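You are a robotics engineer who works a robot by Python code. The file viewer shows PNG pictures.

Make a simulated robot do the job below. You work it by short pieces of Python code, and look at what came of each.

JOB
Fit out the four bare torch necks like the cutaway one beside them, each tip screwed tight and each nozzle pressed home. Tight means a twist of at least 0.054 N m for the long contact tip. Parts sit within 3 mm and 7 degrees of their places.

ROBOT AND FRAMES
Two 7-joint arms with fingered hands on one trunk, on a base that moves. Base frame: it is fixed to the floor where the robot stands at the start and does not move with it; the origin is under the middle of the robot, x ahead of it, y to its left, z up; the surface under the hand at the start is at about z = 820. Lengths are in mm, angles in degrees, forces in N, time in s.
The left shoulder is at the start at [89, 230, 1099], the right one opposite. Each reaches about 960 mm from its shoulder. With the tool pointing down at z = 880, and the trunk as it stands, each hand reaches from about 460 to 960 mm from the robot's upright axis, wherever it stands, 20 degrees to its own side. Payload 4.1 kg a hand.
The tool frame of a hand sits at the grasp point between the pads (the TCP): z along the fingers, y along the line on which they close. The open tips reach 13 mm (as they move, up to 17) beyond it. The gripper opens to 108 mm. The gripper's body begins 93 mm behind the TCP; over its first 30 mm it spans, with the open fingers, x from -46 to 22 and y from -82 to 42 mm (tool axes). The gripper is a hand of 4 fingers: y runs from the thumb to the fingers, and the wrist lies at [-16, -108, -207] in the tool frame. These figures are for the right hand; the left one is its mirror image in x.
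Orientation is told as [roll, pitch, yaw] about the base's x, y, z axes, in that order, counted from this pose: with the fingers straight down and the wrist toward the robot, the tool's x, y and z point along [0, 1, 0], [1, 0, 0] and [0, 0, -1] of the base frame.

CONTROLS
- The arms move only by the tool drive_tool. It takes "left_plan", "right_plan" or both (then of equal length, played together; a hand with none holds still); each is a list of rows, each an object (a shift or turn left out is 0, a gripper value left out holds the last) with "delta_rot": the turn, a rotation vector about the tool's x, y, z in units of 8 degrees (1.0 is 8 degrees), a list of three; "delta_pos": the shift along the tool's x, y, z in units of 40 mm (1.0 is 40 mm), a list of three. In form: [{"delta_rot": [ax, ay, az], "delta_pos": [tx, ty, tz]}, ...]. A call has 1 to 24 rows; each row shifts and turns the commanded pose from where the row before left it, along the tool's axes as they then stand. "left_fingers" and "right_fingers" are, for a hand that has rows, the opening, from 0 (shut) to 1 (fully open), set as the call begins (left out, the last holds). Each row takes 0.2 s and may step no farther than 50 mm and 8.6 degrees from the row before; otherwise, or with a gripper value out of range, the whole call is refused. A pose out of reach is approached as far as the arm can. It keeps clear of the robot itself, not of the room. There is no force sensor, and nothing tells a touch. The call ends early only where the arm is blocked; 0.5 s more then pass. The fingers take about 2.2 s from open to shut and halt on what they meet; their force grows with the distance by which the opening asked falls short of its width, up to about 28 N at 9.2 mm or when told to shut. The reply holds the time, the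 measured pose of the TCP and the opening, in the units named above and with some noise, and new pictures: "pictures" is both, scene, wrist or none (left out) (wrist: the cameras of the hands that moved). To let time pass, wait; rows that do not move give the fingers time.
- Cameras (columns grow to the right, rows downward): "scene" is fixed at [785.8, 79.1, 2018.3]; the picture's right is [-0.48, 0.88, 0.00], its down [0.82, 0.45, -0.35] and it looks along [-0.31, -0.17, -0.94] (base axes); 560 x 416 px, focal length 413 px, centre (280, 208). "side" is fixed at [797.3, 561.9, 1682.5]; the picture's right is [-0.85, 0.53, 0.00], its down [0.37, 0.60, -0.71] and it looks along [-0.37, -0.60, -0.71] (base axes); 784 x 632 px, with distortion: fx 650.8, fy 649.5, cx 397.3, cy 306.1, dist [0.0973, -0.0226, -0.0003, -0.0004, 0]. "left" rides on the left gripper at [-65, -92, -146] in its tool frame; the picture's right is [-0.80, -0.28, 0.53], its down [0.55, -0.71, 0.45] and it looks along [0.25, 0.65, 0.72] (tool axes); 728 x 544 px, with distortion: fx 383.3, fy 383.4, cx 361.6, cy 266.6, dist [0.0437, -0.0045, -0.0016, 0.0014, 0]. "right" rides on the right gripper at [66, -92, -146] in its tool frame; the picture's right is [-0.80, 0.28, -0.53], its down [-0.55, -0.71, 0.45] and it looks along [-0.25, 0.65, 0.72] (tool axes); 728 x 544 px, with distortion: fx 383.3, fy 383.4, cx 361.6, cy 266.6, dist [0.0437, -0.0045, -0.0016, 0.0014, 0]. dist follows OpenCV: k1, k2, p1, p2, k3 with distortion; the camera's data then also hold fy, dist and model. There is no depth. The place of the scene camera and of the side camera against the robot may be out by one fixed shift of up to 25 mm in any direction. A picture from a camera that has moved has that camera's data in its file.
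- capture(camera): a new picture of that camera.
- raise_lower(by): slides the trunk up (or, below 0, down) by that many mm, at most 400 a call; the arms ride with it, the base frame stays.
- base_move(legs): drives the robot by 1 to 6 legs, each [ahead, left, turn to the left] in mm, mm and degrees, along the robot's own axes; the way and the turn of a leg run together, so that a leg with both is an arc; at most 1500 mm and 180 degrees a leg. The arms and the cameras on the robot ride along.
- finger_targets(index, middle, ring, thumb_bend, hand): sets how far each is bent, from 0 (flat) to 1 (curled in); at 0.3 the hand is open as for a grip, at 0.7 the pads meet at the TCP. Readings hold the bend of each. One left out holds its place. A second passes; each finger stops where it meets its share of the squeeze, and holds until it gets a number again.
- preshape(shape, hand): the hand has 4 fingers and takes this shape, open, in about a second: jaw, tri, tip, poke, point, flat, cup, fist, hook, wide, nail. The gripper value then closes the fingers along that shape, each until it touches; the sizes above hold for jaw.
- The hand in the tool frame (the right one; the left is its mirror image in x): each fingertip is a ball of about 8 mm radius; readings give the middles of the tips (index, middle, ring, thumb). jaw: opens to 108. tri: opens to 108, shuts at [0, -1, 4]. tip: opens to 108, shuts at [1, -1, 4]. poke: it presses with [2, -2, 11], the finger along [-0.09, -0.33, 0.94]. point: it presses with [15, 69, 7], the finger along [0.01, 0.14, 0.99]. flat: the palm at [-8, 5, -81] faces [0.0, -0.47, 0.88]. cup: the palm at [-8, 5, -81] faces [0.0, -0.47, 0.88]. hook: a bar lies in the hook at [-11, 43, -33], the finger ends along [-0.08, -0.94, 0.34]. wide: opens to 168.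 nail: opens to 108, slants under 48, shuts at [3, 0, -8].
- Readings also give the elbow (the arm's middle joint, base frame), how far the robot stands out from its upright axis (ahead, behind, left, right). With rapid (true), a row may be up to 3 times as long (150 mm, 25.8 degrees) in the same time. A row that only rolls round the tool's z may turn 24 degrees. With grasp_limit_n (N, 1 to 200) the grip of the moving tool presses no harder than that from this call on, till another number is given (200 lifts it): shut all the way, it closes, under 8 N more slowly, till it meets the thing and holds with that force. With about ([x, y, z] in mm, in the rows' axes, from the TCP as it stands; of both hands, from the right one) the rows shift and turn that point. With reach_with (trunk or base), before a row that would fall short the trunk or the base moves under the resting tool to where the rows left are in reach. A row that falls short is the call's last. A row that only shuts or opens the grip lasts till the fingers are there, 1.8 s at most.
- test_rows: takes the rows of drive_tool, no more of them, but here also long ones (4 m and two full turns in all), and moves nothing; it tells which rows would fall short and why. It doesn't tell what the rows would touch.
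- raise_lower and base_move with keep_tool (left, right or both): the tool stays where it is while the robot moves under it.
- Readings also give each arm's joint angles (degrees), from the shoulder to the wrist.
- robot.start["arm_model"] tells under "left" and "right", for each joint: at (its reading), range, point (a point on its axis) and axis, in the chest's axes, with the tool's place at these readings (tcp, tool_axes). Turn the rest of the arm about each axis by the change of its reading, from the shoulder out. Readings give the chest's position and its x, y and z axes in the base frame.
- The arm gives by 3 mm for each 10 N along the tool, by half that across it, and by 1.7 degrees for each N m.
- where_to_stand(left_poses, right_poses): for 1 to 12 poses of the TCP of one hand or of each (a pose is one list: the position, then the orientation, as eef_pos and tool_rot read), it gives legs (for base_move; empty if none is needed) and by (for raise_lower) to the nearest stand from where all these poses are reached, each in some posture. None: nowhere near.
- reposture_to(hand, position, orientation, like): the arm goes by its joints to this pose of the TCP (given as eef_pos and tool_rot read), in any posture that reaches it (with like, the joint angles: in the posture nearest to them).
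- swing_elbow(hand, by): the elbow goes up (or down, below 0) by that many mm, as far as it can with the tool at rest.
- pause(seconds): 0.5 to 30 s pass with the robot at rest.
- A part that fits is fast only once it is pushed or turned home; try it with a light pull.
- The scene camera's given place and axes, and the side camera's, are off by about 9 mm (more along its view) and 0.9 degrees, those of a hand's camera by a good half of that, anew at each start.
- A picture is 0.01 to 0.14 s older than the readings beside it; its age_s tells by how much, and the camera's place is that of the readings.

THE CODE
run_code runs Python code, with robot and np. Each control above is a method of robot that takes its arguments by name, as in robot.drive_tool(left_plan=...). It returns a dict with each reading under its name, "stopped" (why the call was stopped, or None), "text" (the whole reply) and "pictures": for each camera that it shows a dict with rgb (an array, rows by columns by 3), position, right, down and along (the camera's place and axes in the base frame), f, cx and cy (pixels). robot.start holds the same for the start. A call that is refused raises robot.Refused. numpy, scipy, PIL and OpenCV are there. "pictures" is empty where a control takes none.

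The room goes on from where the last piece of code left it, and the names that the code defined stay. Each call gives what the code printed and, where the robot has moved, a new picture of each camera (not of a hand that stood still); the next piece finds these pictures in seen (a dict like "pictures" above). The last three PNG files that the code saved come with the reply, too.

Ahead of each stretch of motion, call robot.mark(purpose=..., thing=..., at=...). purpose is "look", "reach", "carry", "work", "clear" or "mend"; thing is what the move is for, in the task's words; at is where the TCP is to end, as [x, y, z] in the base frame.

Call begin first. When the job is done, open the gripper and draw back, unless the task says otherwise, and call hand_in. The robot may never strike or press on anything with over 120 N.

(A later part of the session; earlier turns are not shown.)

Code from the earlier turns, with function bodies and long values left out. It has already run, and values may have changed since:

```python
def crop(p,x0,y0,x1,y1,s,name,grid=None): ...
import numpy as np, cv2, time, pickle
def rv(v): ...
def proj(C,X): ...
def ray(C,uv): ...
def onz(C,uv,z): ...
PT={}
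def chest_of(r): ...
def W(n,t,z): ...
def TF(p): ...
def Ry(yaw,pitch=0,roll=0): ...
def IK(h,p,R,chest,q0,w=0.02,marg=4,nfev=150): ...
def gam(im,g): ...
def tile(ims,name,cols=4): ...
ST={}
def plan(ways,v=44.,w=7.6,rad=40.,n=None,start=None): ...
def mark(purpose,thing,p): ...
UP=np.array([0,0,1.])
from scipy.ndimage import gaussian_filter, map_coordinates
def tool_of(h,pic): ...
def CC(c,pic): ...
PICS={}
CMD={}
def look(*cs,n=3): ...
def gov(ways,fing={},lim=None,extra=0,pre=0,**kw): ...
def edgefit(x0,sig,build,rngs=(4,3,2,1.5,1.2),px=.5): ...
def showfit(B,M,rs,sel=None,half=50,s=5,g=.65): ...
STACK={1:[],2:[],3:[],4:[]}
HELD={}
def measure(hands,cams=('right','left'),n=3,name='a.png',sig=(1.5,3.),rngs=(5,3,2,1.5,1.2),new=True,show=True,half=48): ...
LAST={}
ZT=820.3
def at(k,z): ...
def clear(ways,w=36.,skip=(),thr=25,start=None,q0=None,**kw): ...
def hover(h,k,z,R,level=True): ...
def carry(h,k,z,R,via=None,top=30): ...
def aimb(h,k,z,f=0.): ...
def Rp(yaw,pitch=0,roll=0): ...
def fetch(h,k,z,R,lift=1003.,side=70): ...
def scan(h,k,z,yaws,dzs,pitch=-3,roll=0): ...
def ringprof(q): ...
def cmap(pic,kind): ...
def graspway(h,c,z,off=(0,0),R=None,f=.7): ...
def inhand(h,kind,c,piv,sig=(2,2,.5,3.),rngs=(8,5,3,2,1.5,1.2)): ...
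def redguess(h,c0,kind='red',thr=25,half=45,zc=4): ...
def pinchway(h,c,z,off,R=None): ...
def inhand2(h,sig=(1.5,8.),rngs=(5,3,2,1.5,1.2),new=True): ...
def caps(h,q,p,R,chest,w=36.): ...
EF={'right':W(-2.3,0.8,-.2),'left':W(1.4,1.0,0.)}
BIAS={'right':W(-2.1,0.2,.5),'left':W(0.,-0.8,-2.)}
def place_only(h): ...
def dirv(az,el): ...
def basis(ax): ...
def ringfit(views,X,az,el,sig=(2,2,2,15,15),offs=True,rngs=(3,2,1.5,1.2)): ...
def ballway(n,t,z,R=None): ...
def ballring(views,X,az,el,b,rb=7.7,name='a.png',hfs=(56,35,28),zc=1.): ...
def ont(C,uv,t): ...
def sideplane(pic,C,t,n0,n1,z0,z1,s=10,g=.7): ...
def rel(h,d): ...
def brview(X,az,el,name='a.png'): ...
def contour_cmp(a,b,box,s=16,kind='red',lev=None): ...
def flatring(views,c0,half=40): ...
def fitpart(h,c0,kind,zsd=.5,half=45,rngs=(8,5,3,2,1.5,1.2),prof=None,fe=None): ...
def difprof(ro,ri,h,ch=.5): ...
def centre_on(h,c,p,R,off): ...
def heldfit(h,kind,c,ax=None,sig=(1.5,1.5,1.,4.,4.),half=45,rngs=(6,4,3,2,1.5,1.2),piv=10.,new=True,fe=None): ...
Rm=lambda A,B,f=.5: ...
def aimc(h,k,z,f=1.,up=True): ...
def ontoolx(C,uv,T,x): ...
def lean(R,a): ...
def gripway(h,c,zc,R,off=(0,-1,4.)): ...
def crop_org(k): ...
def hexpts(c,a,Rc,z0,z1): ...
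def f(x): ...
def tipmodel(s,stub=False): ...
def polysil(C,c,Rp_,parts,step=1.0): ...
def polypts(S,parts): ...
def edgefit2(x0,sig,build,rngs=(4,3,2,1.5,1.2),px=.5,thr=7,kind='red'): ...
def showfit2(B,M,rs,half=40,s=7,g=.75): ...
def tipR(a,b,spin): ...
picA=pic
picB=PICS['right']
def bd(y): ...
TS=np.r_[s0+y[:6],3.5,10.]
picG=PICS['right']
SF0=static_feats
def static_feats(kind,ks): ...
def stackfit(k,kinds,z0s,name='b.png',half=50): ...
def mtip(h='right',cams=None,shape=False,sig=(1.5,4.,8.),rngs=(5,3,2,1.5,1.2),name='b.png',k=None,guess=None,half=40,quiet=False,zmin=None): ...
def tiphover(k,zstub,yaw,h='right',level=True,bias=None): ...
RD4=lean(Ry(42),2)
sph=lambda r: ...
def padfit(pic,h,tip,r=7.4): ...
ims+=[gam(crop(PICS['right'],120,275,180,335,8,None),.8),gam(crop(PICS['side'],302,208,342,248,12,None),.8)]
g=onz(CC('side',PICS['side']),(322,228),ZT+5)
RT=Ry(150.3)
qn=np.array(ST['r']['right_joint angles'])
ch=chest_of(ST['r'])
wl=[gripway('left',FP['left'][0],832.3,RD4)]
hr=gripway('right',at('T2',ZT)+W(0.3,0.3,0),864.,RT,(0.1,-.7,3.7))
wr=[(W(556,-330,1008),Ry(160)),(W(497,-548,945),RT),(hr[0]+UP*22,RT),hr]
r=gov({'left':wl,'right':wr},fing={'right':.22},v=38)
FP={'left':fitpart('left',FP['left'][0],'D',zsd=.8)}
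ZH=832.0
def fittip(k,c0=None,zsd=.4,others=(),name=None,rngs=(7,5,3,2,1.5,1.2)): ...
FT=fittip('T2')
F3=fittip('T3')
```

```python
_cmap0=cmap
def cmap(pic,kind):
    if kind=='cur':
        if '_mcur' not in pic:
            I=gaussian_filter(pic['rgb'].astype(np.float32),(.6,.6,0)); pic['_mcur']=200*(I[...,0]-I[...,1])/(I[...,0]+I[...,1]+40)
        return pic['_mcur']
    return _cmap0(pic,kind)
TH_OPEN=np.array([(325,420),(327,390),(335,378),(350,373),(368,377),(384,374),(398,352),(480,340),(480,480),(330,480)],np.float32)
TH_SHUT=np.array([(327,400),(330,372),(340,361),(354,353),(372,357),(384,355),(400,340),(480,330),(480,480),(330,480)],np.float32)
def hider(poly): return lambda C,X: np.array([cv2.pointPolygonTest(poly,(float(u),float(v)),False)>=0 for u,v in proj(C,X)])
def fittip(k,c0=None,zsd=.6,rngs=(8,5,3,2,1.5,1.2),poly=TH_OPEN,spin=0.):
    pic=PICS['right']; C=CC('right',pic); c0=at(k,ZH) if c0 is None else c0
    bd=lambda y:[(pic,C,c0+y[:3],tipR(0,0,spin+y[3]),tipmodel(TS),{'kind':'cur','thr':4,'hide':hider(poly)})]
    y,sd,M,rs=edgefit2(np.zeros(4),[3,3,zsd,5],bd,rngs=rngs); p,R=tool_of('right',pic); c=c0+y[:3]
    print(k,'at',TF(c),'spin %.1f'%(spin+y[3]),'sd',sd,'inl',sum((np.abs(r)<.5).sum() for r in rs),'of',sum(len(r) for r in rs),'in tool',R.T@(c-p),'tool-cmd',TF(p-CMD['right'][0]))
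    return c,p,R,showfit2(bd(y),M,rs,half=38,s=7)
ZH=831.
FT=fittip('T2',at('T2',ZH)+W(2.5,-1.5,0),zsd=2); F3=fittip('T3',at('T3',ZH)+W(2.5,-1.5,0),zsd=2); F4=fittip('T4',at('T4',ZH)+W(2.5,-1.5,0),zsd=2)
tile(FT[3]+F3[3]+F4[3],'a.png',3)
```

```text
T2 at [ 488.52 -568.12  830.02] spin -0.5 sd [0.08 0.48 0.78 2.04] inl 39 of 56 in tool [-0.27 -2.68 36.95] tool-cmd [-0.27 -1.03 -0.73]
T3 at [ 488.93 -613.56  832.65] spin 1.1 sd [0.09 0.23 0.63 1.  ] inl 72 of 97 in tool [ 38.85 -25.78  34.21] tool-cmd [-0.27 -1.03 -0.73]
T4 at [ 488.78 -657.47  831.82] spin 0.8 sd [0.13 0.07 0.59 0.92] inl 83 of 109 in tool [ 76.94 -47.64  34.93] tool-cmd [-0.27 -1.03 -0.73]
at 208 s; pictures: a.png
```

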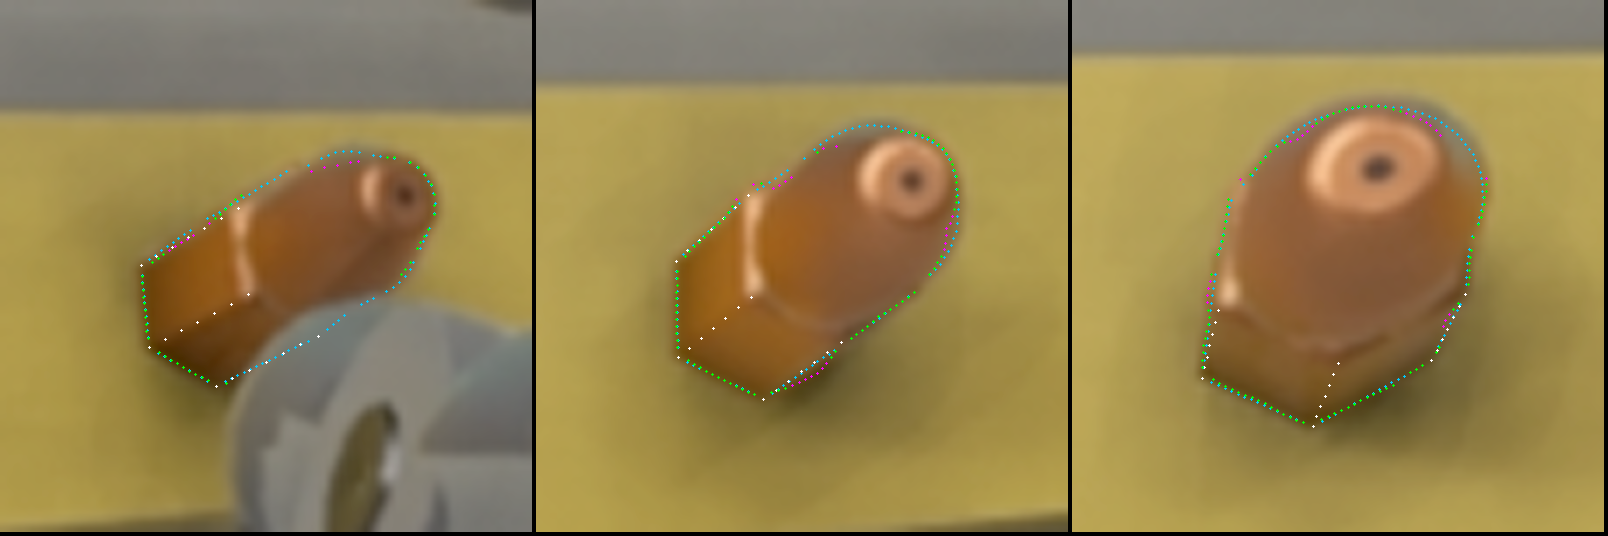

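```python
ZH=831.5
FT=fittip('T2',at('T2',ZH)+W(3,-1.9,0),zsd=.2)
w2=centre_on('right',*FT[:3],(0.2,-1.2,13.9)); w1=(w2[0]+UP*13,w2[1])
r=gov({'right':[w1,w2]},v=5,rad=2)
look('right',n=4)
FT=fittip('T2',FT[0],zsd=.7); F3=fittip('T3',at('T3',ZH)+W(3,-1.9,0),zsd=1.5); F4=fittip('T4',at('T4',ZH)+W(3,-1.9,0),zsd=1.5)
tile(FT[3]+F3[3]+F4[3],'a.png',3)
```

```text
T2 at [ 488.84 -568.93  831.44] spin -0.7 sd [0.08 0.14 0.19 2.11] inl 40 of 56 in tool [ 0.26 -3.36 35.53] tool-cmd [-0.27 -1.03 -0.73]
right at [ 487.3  -567.    846.33] [ -0.14  -0.13 149.97] err [-0.87  0.16  0.26] w 24.6 t 209.8
T2 at [ 487.43 -568.08  831.14] spin 0.1 sd [0.06 0.29 0.39 1.43] inl 81 of 107 in tool [ 0.91 -0.69 15.19] tool-cmd [-0.87  0.16  0.26]
T3 at [ 487.49 -612.61  831.86] spin 0.8 sd [0.08 0.18 0.42 0.86] inl 99 of 117 in tool [ 39.43 -23.03  14.32] tool-cmd [-0.87  0.16  0.26]
T4 at [ 487.65 -656.75  832.75] spin 0.2 sd [0.1  0.05 0.38 0.66] inl 115 of 128 in tool [ 77.56 -45.25  13.28] tool-cmd [-0.87  0.16  0.26]
at 210 s; pictures: scene, right, side, a.png
```

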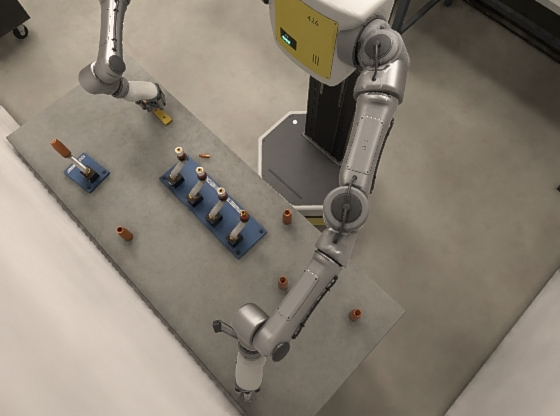

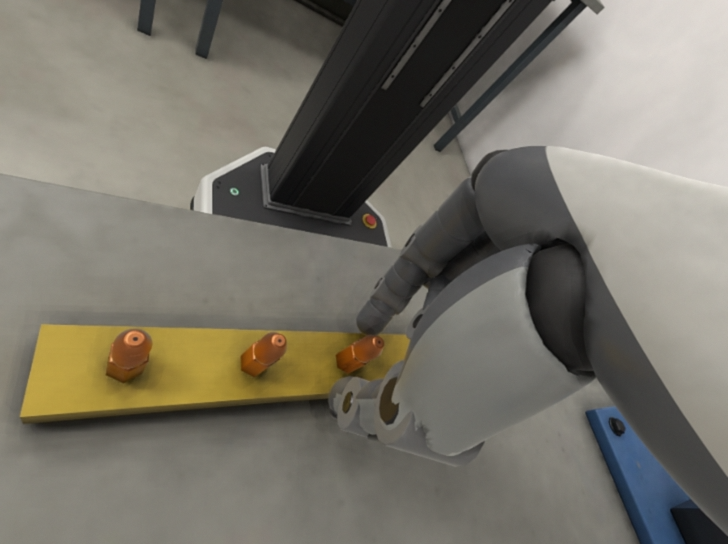

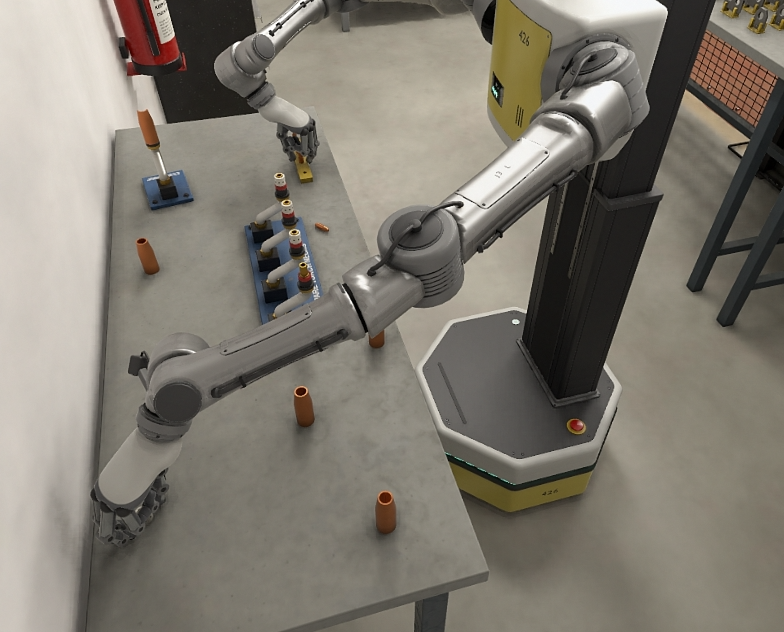

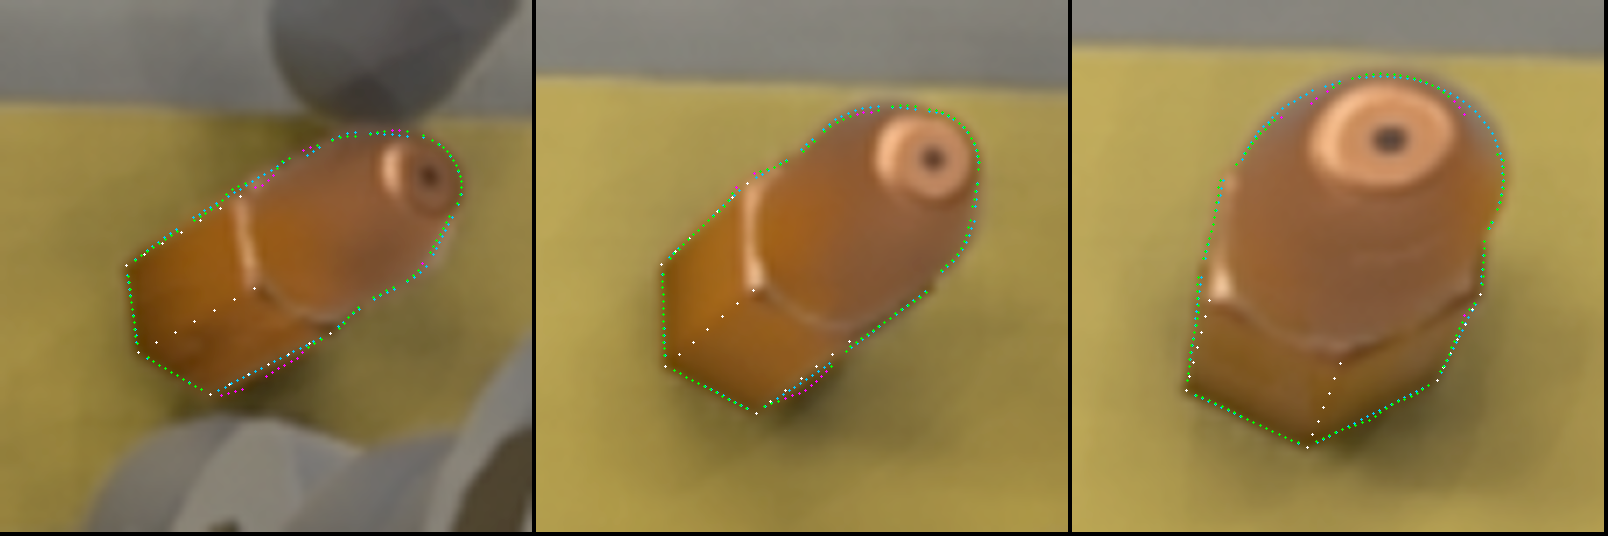

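```python
wr=(CMD['right'][0]+CMD['right'][1]@np.array([0.85,0.1,0.8]),CMD['right'][1])
wl=centre_on('left',FP['left'][0]+UP*11.3,*FP['left'][1:3],(0,-1.3,4.))
r=gov({'left':[wl],'right':[wr]},fing={'left':0,'right':0},lim=8,extra=6)
print(r['left_fingertips'],r['right_fingertips'])
def tipinhand(c=(0.2,-1.2,13.9),Q=None,sig=(1.5,.4,1.5,3.,1.5,4.),rngs=(6,4,3,2,1.5,1.2),new=True,kind='red',thr=6,poly=TH_SHUT):
    if new: look('right',n=4)
    pic=PICS['right']; C=CC('right',pic); p,R=tool_of('right',pic); c=np.array(c,float); Q0=HELD['right']['Q'] if Q is None else Q
    def pose_(y):
        Q=rv([y[4],y[3],0])@Q0@rv([0,0,y[5]]); return c+y[:3]+10*(Q0[:,2]-Q[:,2]),Q
    def bd(y):
        cc,Q=pose_(y); return [(pic,C,p+R@cc,R@Q,tipmodel(TS,True),{'kind':kind,'thr':thr,'hide':hider(poly),'zmin':0.})]
    y,sd,M,rs=edgefit2(np.zeros(6),sig,bd,rngs=rngs); cc,Q=pose_(y)
    print('tip in hand: foot',cc,'at pads',cc+10*Q[:,2],'axis',np.degrees(Q[:2,2]),'spin %.1f'%y[5],'sd',sd,'inl',sum((np.abs(r)<.5).sum() for r in rs),'of',sum(len(r) for r in rs))
    HELD['right']=dict(kind='T',c=cc,Q=Q,ax=Q[:,2])
    return showfit2(bd(y),M,rs,half=38,s=7)
tile(tipinhand(Q=Ry(150).T@tipR(0,0,0),sig=(1.5,.4,1.5,1.,1.,3.)),'a.png',1)
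```

```text
left at [839.74 251.48 835.72] [-1.37 -1.69 41.79] err [ 3.08 -0.19  1.43] w 12.9 t 211.7
right at [ 486.51 -567.85  846.13] [ -0.23  -0.02 149.95] err [-1.15 -0.    0.86] w 8.8 t 211.7
[[-9.8, 13.5, 3.8], [9.0, 12.6, 4.2], [26.5, -7.1, -65.5], [0.0, -15.0, 3.5]] [[1.1, 11.7, 3.3], [-9.2, -3.0, -58.0], [-26.9, -6.7, -67.1], [0.1, -12.2, 3.5]]
tip in hand: foot [ 0.32 -1.04 11.6 ] at pads [ 0.47 -0.93  1.6 ] axis [0.88 0.64] spin 2.4 sd [0.26 0.37 0.63 0.59 0.87 2.02] inl 22 of 38
at 212 s; pictures: scene, right, left, side, a.png
```

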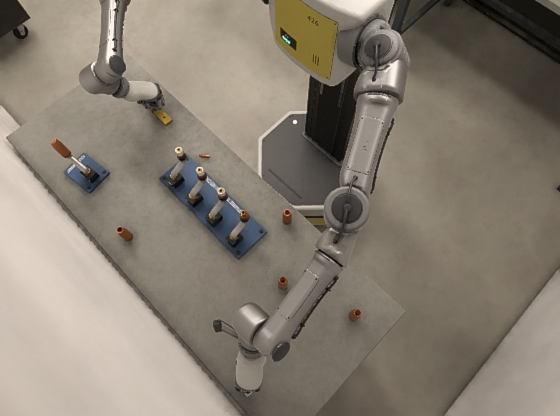

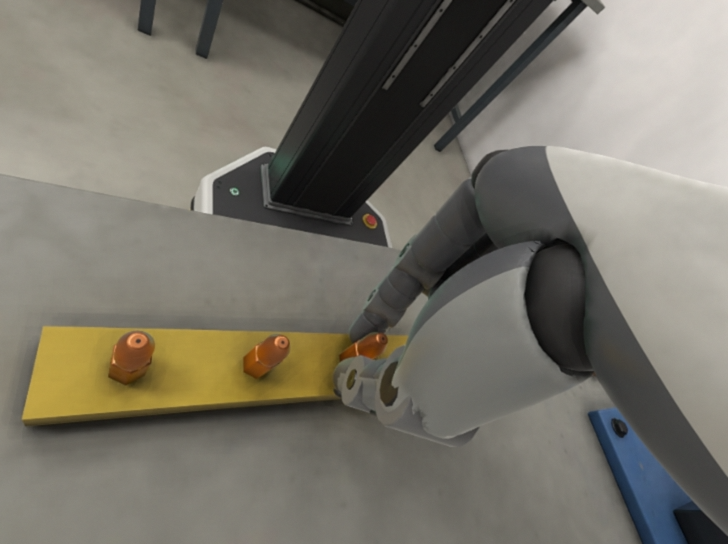

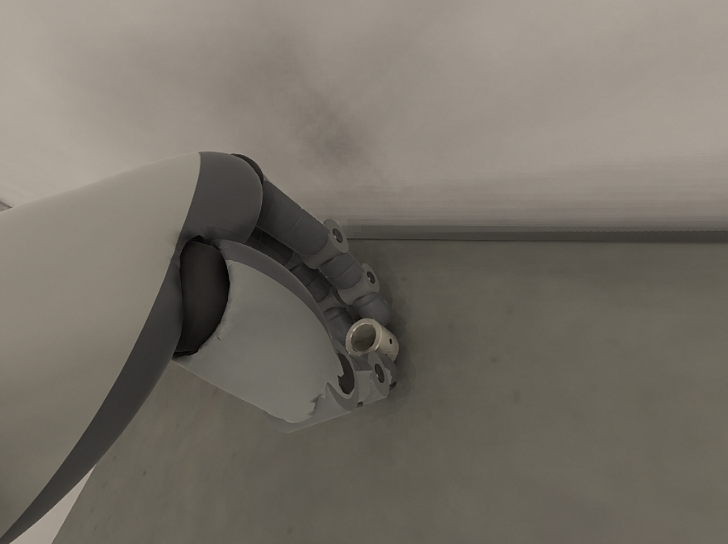

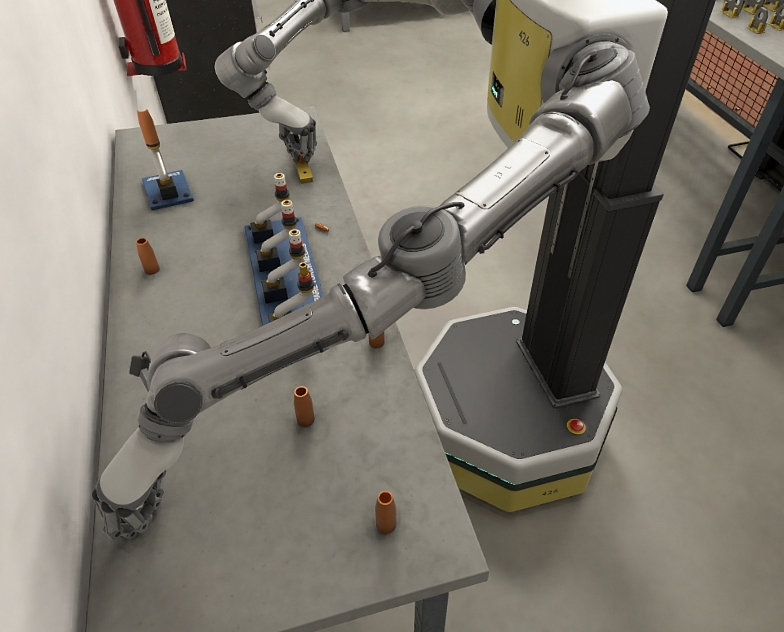

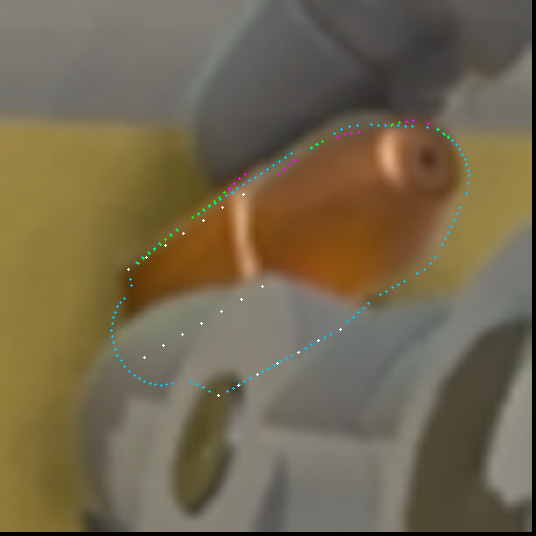

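```python
def nosehole(pic,uv0,rad=4):
    L=gaussian_filter(pic['rgb'].astype(np.float32).mean(2),.5); bh=cv2.morphologyEx(L,cv2.MORPH_BLACKHAT,cv2.getStructuringElement(cv2.MORPH_ELLIPSE,(7,7)))
    u,v=np.round(uv0).astype(int); sub=bh[v-rad:v+rad+1,u-rad:u+rad+1]; j,i=np.unravel_index(sub.argmax(),sub.shape); u,v=u-rad+i,v-rad+j
    w=np.clip(bh[v-2:v+3,u-2:u+3]-.35*bh[v,u],0,None); yy,xx=np.mgrid[-2:3,-2:3]
    return np.array([u+(w*xx).sum()/w.sum(),v+(w*yy).sum()/w.sum()]),bh[v,u]
def toolray(h,pic,uv):
    C=CC(h,pic); p,R=tool_of(h,pic); return R.T@(C['t']-p),R.T@ray(C,uv)
for nm,pc in(('now',PICS['right']),('first tip, in holder',picG),('first tip, carried',LAST['P']['right'])):
    uv,s_=nosehole(pc,(379,338),5); o,d=toolray('right',pc,uv)
    print(nm,uv,s_,[o+d*((z-o[2])/d[2]) for z in(-12.5,-13.5,-14.5)])
```

```text
now [383.09 338.  ] 26.65086 [array([ -0.7 ,   2.31, -12.5 ]), array([ -0.19,   1.62, -13.5 ]), array([  0.32,   0.93, -14.5 ])]
first tip, in holder [376.86 337.11] 26.499882 [array([  2.24,   1.  , -12.5 ]), array([  2.73,   0.32, -13.5 ]), array([  3.21,  -0.36, -14.5 ])]
first tip, carried [378.13 343.81] 30.897736 [array([  0.78,  -1.52, -12.5 ]), array([  1.27,  -2.18, -13.5 ]), array([  1.77,  -2.85, -14.5 ])]
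at 212 s; pictures: none, as the robot has not moved
```

```python
mark('carry','contact tip and diffuser',PT['N2']+UP*20)
r=gov({'left':[rel('left',(-3,0,20))],'right':[rel('right',(0,0,20))]},v=9)
ims=heldfit('left','D',(0,-1.3,15.3),ax=FP['left'][2].T@UP)
HELD['right']=dict(kind='T',c=np.array([0.2,-0.6,14.]),Q=Ry(150).T@tipR(0,0,0),ax=np.array([0,0,-1.]))
hl=hover('left',4,11,Ry(-20)); hr=tiphover(2,11,162,bias=W(-2,0,0))
wl=[(W(815,228,920),CMD['left'][1]),(W(650,35,1018),Rm(CMD['left'][1],hl[1],.7)),(hl[0]+W(6,6,18),hl[1]),hl]
wr=[(W(490,-555,925),CMD['right'][1]),(W(530,-420,1014),Ry(155)),(hr[0]+W(0,-25,12),hr[1]),hr]
clear({'left':wl,'right':wr},v=34,w=20)
t=robot.test_rows(**plan({'left':wl,'right':wr},start=CMD,v=34))['text']; print(t[:100])
if t.startswith('every') and ST['r']['right_grip_width']>6:
    r=gov({'left':wl,'right':wr},v=34)
    print(r['left_fingertips'],r['right_fingertips'])
    static_feats=SF0
    measure(['left'])
    mtip()
```

```text
left at [835.76 252.69 856.86] [-1.29 -1.78 41.81] err [2.09 1.03 2.56] w 12.3 t 213.0
right at [ 486.93 -567.57  864.74] [ -0.17  -0.03 149.96] err [-0.73  0.28 -0.53] w 9.2 t 213.0
left D in hand [-0.62 -1.04 14.6 ] axis (deg in x,y) [-2.81  1.43] sd [0.17 0.28 0.4  0.46 0.34] inl 148 of 177
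16 rows; end q {'left': [71.0, 76.0, -67.0, 118.0, -111.0, 55.0, -134.0], 'right': [80.0, 27.0, -58.0, 85.0, 120.0, -101.0, -83.0]} near: {('left', 'thumb2', 'N4'): (21, 15), ('left', 'idx2', 'N4'): (20, 15), ('left', 'mid2', 'N4'): (20, 15), ('right', 'idx2', 'N2'): (24, 15)}
every row is in reach
left fingertips at the last pose, as now bent (base frame): [[527.0, -215.0, 9
left at [557.19 -41.48 996.24] [ -2.89  -1.69 -20.22] err [-0.04  2.29 -1.6 ] w 11.9 t 217.4
right at [ 557.76 -227.04 1006.22] [ -0.4   -0.01 161.94] err [ 0.09 -2.1   3.36] w 8.1 t 217.4
[[-9.6, 12.6, 5.3], [9.0, 11.8, 3.5], [27.0, -4.9, -70.7], [0.0, -15.0, 3.5]] [[0.6, 11.8, 3.3], [-9.1, -2.8, -59.3], [-26.8, -6.2, -68.1], [0.1, -12.2, 3.5]]
right cam fix [-1.22  1.26 -1.09] [-0.12  0.12  0.02] sd [0.31 0.17 0.26] true-cmd [-1.47 -1.17  2.22]
left cam fix [ 0.13 -0.91 -0.8 ] [-0.11 -0.02 -0.07] sd [0.27 0.15 0.19] true-cmd [ 0.16  0.97 -2.41]
static pts 482 med 0.15
left D vs N4 [0.03 1.19 9.29] tilt [-0.15  1.33] moved in hand [-0.06  0.2   0.71] [0.13 1.57] sd [0.04 0.03 0.05 0.27 0.29] pts [(0, 96), (0, 38), (0, 21), (1, 92), (1, 57), (1, 43)]
tip: hex foot vs N2 [ 0.79 -1.15 21.27] stub end [ 1.06 -1.06 14.27] tilt [ 0.78 -2.17] spin 4.5 spin-yaw -7.5 | in hand [ 0.16 -0.86 12.95] [1.17 1.9 ] sd [0.04 0.06 0.13 0.44 0.36 1.1 ] pts [(0, 70, 68), (1, 59, 59)]
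at 217 s; pictures: scene, right, left, side, a.png, b.png
```

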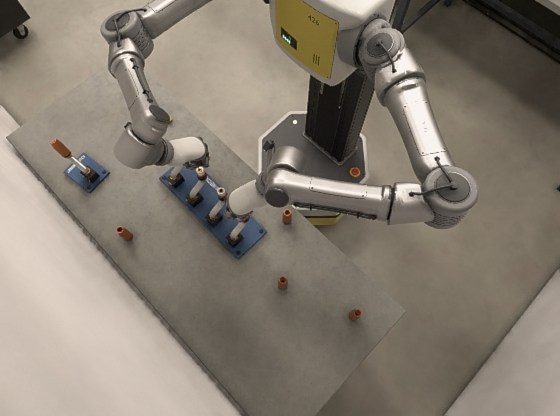

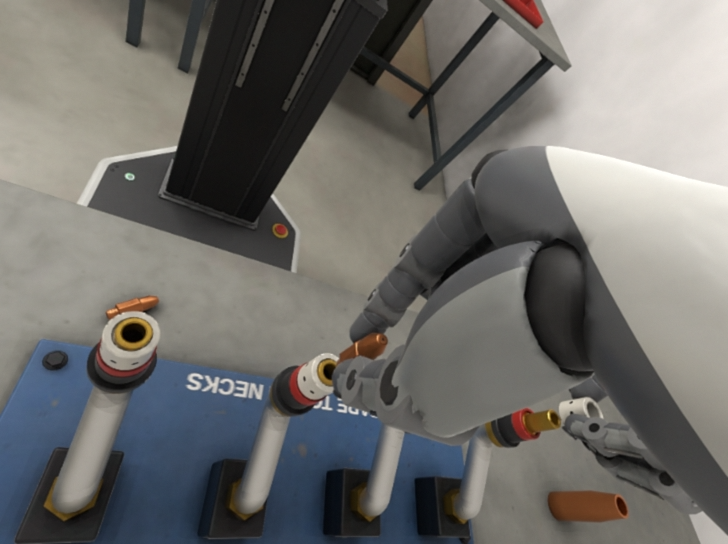

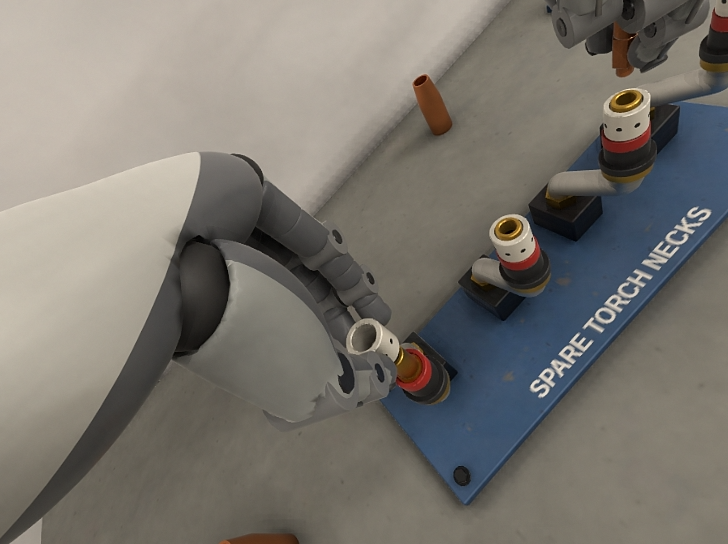

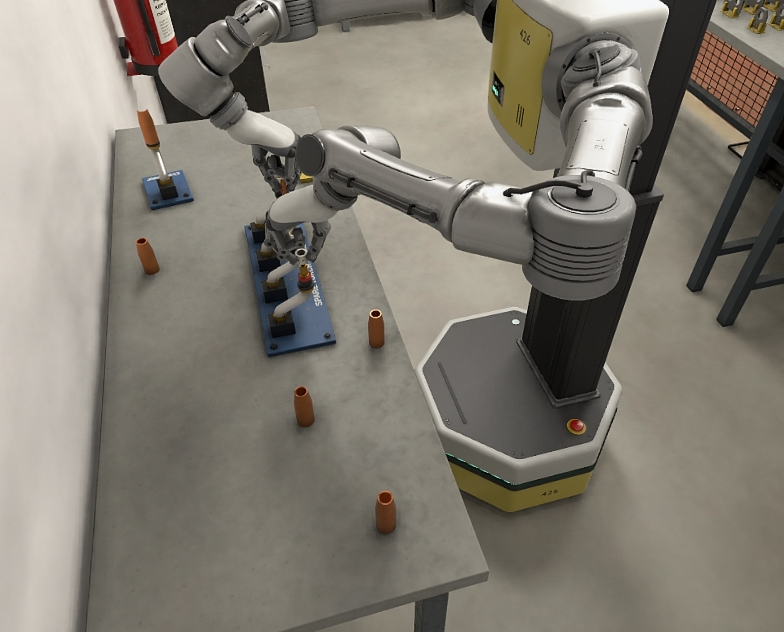

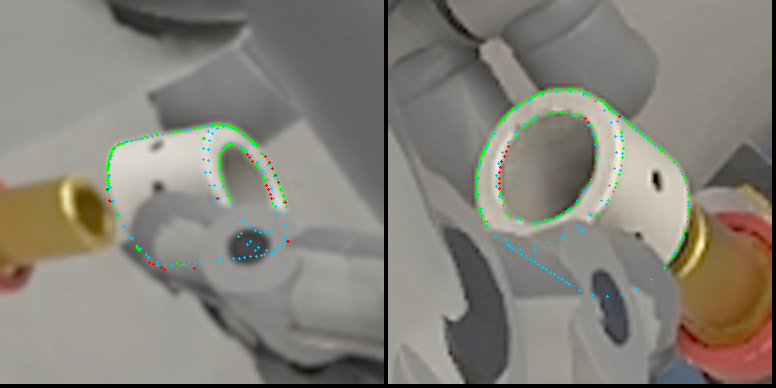

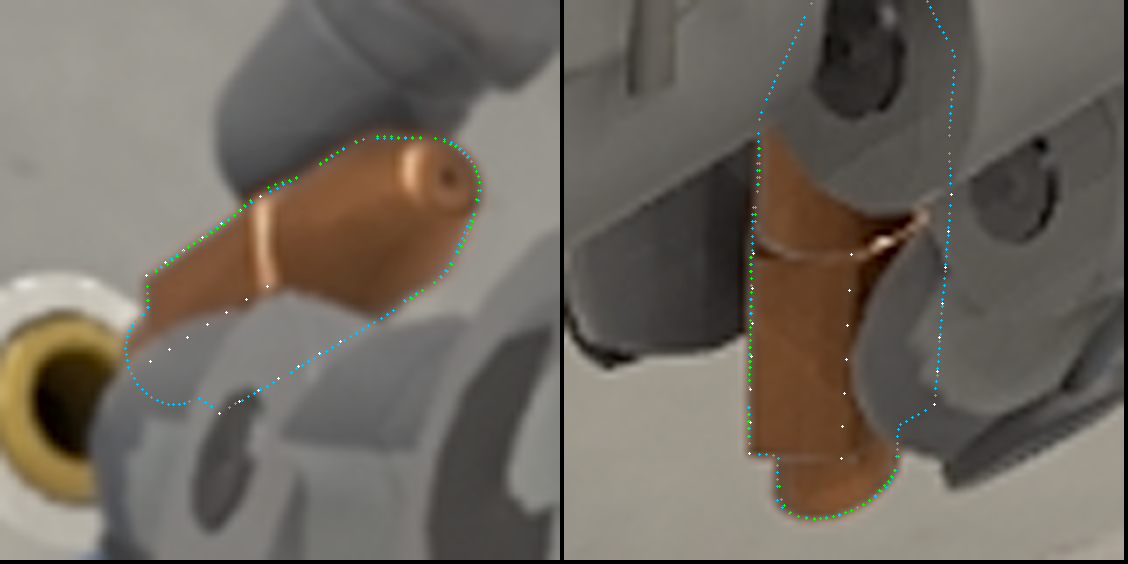

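```python
BIAS['left']=W(0.25,-0.3,-1.4); BIAS['right']=W(-1.7,-0.4,1.0)
ways={'left':[aimc('left',4,7),aimc('left',4,2.5)],'right':[aimc('right',2,7+8),aimc('right',2,7+2.5)]}
r=gov(ways,v=2.6,w=1.5,rad=.5)
measure(['left']); mtip()
```

```text
left at [557.36 -41.31 987.36] [ -1.94  -2.59 -20.3 ] err [ 0.67  2.43 -2.68] w 11.9 t 219.1
right at [ 557.39 -226.12  993.9 ] [  1.06  -1.66 161.96] err [-0.12 -1.71  1.64] w 8.1 t 219.1
right cam fix [-1.92  1.64 -0.81] [-0.08  0.16 -0.  ] sd [0.3  0.15 0.24] true-cmd [-2.44 -0.26  0.91]
left cam fix [ 0.59 -1.01 -0.25] [-0.14 -0.04 -0.02] sd [0.28 0.14 0.21] true-cmd [ 1.37  1.04 -2.91]
static pts 380 med 0.14
left D vs N4 [1.02 1.45 0.84] tilt [0.61 0.14] moved in hand [ 0.01 -0.02  0.14] [0.2  0.01] sd [0.04 0.04 0.05 0.26 0.31] pts [(0, 93), (0, 36), (0, 25), (1, 88), (1, 58), (1, 43)]
tip: hex foot vs N2 [-0.97  0.5   9.58] stub end [-1.05  0.67  2.58] tilt [1.32 0.68] spin 3.6 spin-yaw -8.3 | in hand [-0.18 -0.56 12.71] [2.23 0.73] sd [0.1  0.24 0.32 1.37 1.09 0.87] pts [(0, 65, 64), (1, 32, 32)]
at 219 s; pictures: scene, right, left, side, a.png, b.png
```

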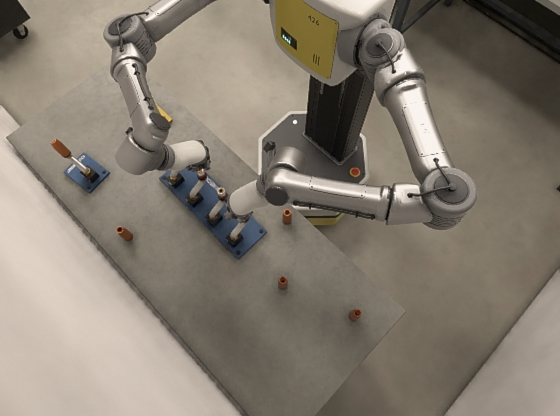

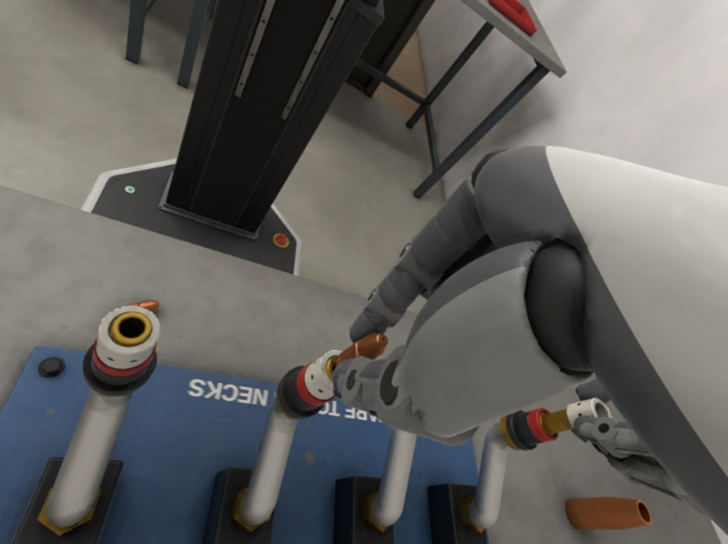

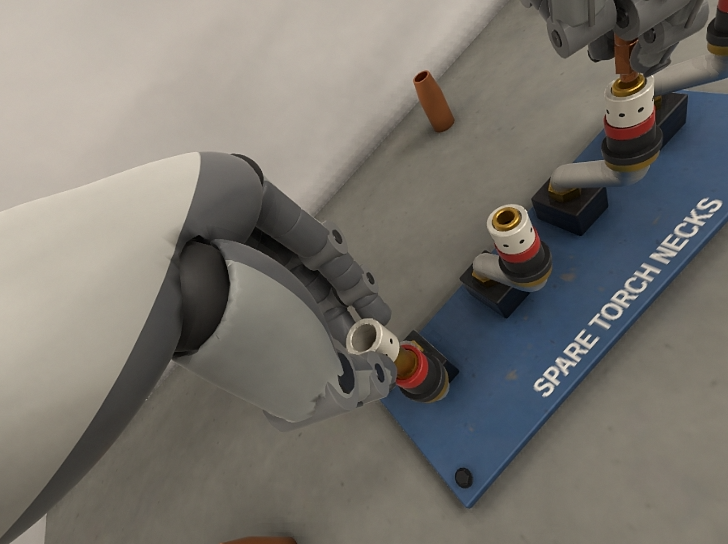

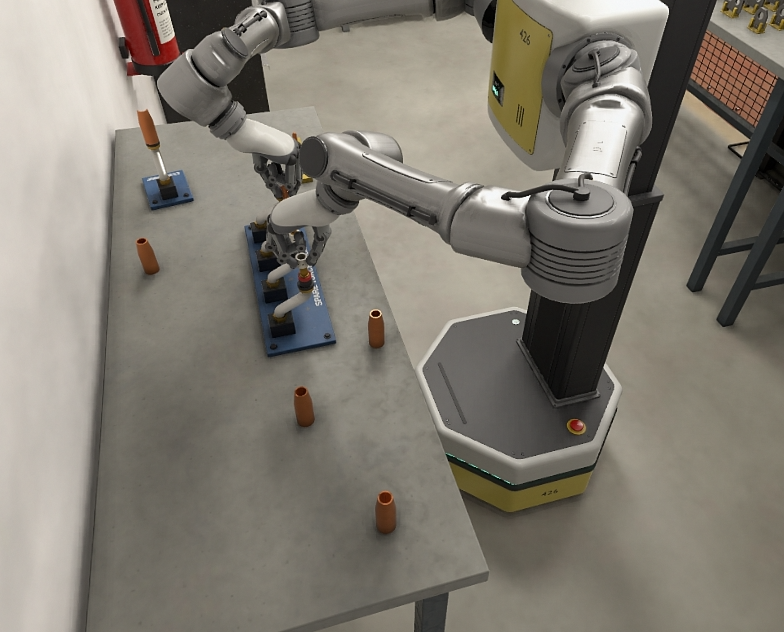

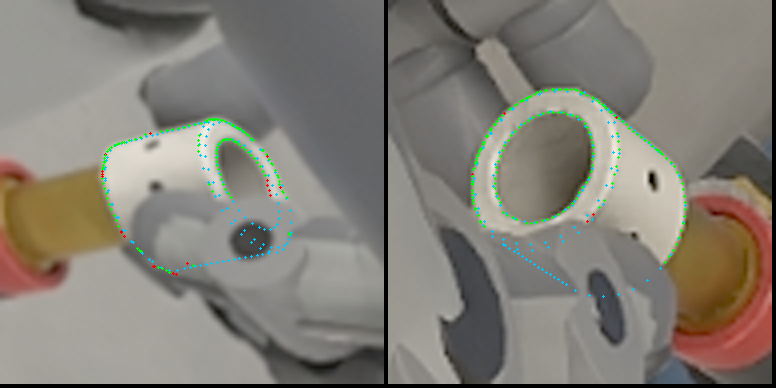

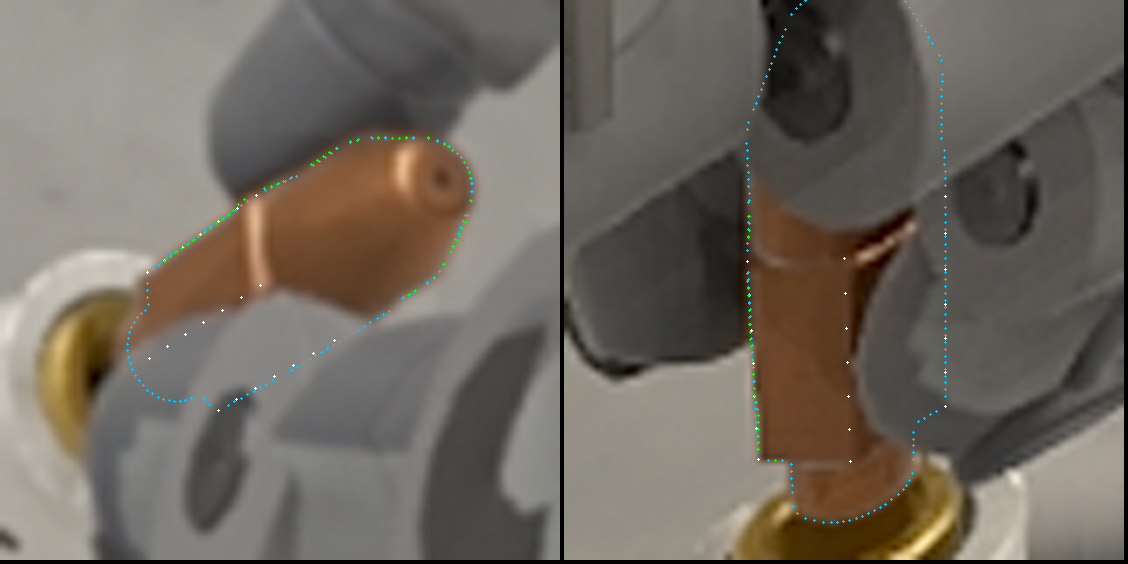

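```python
HELD['right']['c']=np.array([0.05,-0.76,12.87]); HELD['right']['Q']=rv([0,-0.6,0]).T@HELD['right']['Q'] if False else HELD['right']['Q']
ways={'left':[rel('left',(-1.0,-1.4,0.1))],'right':[rel('right',(0.85,-0.35,-1.4))]}
r=gov(ways,v=1.0,w=1.5,rad=.5)
measure(['left']); mtip(sig=(.7,1.5,5))
```

```text
left at [558.15 -44.65 989.33] [ -1.89  -2.59 -20.29] err [ 2.46  0.49 -0.82] w 11.9 t 219.9
right at [ 557.63 -226.7   991.39] [  1.05  -1.71 161.96] err [-0.74 -1.94  0.53] w 8.1 t 219.9
right cam fix [-1.53  1.06 -0.19] [-0.08  0.12 -0.06] sd [0.29 0.15 0.23] true-cmd [-2.48 -1.01  0.37]
left cam fix [-0.29 -0.01 -0.94] [-0.16  0.01 -0.  ] sd [0.28 0.15 0.21] true-cmd [ 2.15  0.06 -1.84]
static pts 369 med 0.12
left D vs N4 [ 0.72 -0.89  2.22] tilt [0.76 0.1 ] moved in hand [-0.   -0.08 -0.21] [ 0.13 -0.06] sd [0.04 0.04 0.04 0.25 0.28] pts [(0, 93), (0, 37), (0, 28), (1, 87), (1, 57), (1, 43)]
tip: hex foot vs N2 [-0.13 -0.45  7.62] stub end [-0.22 -0.27  0.63] tilt [1.5 0.7] spin 5.1 spin-yaw -6.8 | in hand [-0.32 -0.55 12.73] [2.37 0.66] sd [0.18 0.44 0.5  0.98 0.78 0.88] pts [(0, 59, 54), (1, 30, 30)]
at 220 s; pictures: scene, side, a.png, b.png
```

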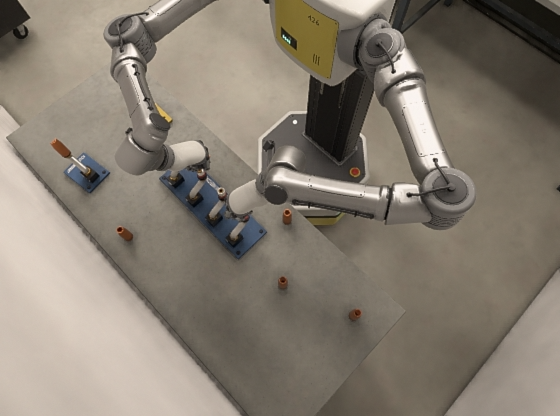

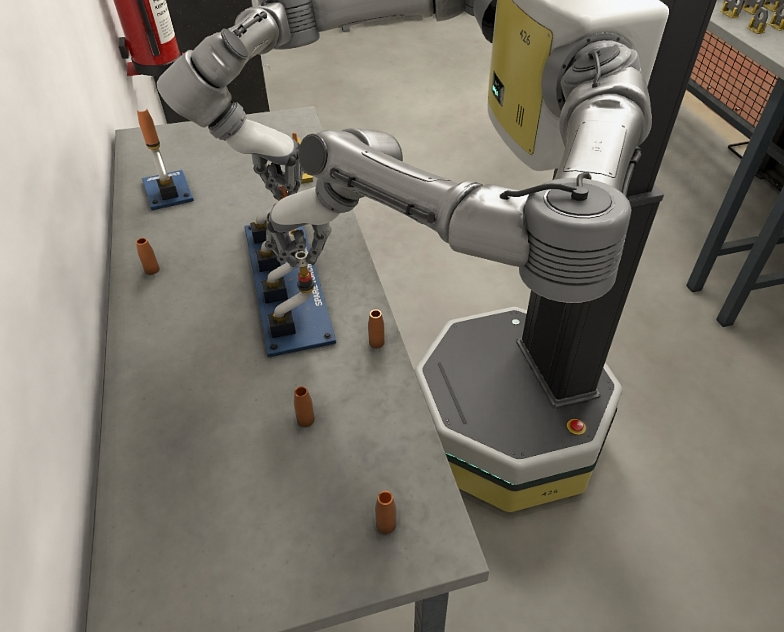

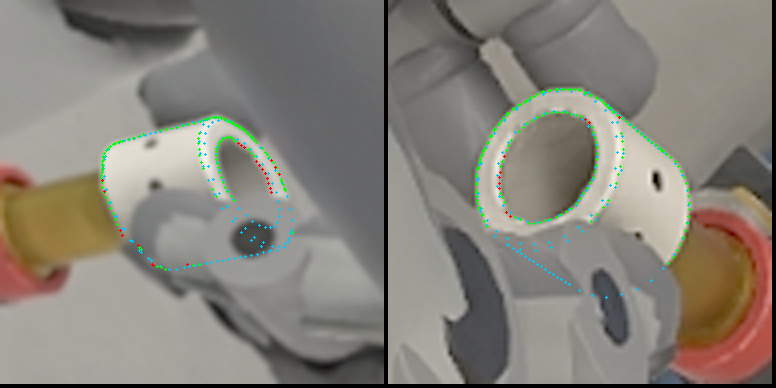

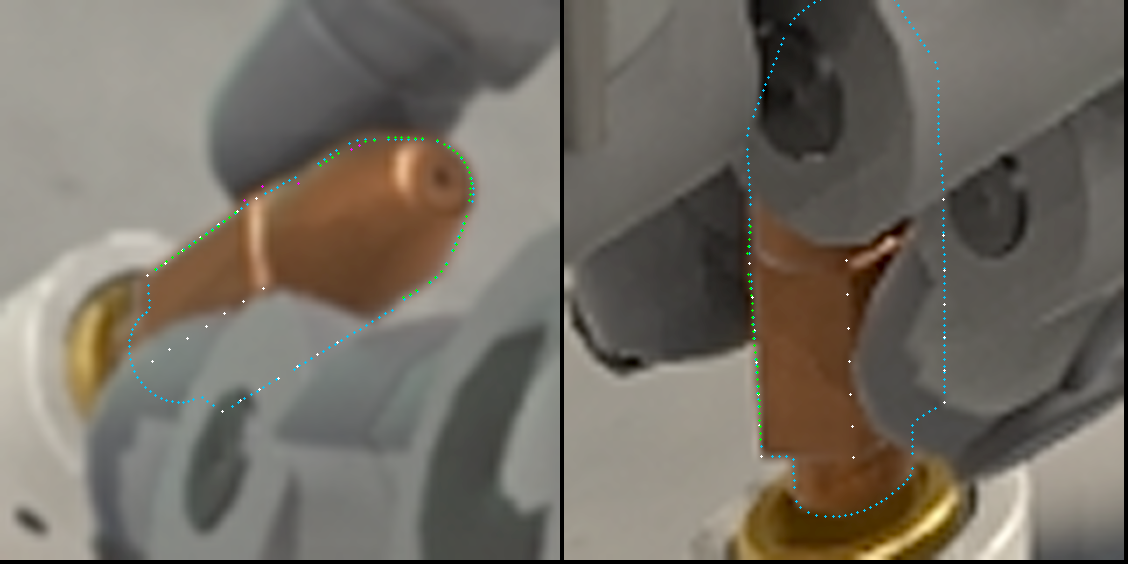

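```python
ways={'left':[rel('left',(0,0,-3)),rel('left',(0,0,-11))],'right':[rel('right',(0.1,0.1,-4.6))]}
r=gov(ways,v=2.0,w=1.5,rad=.5)
print(r['left_fingertips'],r['right_fingertips'])
STACK[4].append(('D',-20*UP,UP))
def neck_feats(i,cover=None):
    ks=[s[0] for s in STACK[i]]
    if 'D' in ks: return [('sil','brass',8,-53,-50)]
    return [('sil','brass',8,-19,1.),('sil','brass',8,-53,-50)]
_ms=measure
def meas(hands=(),skipD=(),**kw):
    keep={k:list(STACK[k]) for k in skipD}
    for k in skipD: STACK[k]=[(('Dx' if s[0]=='D' else s[0]),)+tuple(s[1:]) for s in STACK[k]]
    global neck_feats
    nf=neck_feats
    neck_feats=lambda i,cover=None:([('sil','brass',8,-53,-50)] if i in skipD else nf(i))
    try: return _ms(list(hands),**kw)
    finally:
        neck_feats=nf
        for k in keep: STACK[k]=keep[k]
meas(['left'],skipD=(4,)); mtip(sig=(1.5,2,5),zmin=-1)
```

```text
left at [557.19 -45.65 980.82] [ -2.02  -2.77 -20.28] err [ 1.5  -0.51  1.67] w 11.8 t 221.8
right at [ 556.93 -227.56  989.54] [  1.04  -1.61 161.95] err [-1.54 -2.9   3.28] w 7.4 t 221.8
[[-10.1, 13.9, 5.0], [9.0, 11.8, 3.5], [27.0, -4.9, -70.7], [0.0, -15.0, 3.5]] [[0.4, 9.9, 3.8], [-8.2, -2.5, -62.3], [-27.0, -4.7, -69.1], [0.1, -12.2, 3.5]]
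right cam fix [-1.35  1.82 -0.93] [-0.07  0.1   0.01] sd [0.29 0.16 0.24] true-cmd [-3.16 -1.29  2.37]
left cam fix [ 0.29 -0.68 -0.33] [-0.12 -0.06 -0.09] sd [0.28 0.14 0.2 ] true-cmd [ 1.99 -1.67  1.43]
static pts 349 med 0.12
left D vs N4 [ 0.27 -0.68 -1.78] tilt [17.13  1.03] moved in hand [ 1.6  -0.81 -3.84] [16.77  1.14] sd [0.04 0.04 0.04 0.29 0.33] pts [(0, 97), (0, 42), (0, 33), (1, 92), (1, 60), (1, 57)]
tip: hex foot vs N2 [-0.21  0.49  5.12] stub end [-0.33  0.61 -1.88] tilt [0.94 0.98] spin -3.5 spin-yaw -15.5 | in hand [-1.53 -0.65 12.61] [1.73 0.46] sd [0.15 0.37 0.28 1.33 1.06 1.2 ] pts [(0, 55, 49), (1, 37, 37)]
at 222 s; pictures: scene, left, side, a.png, b.png
```

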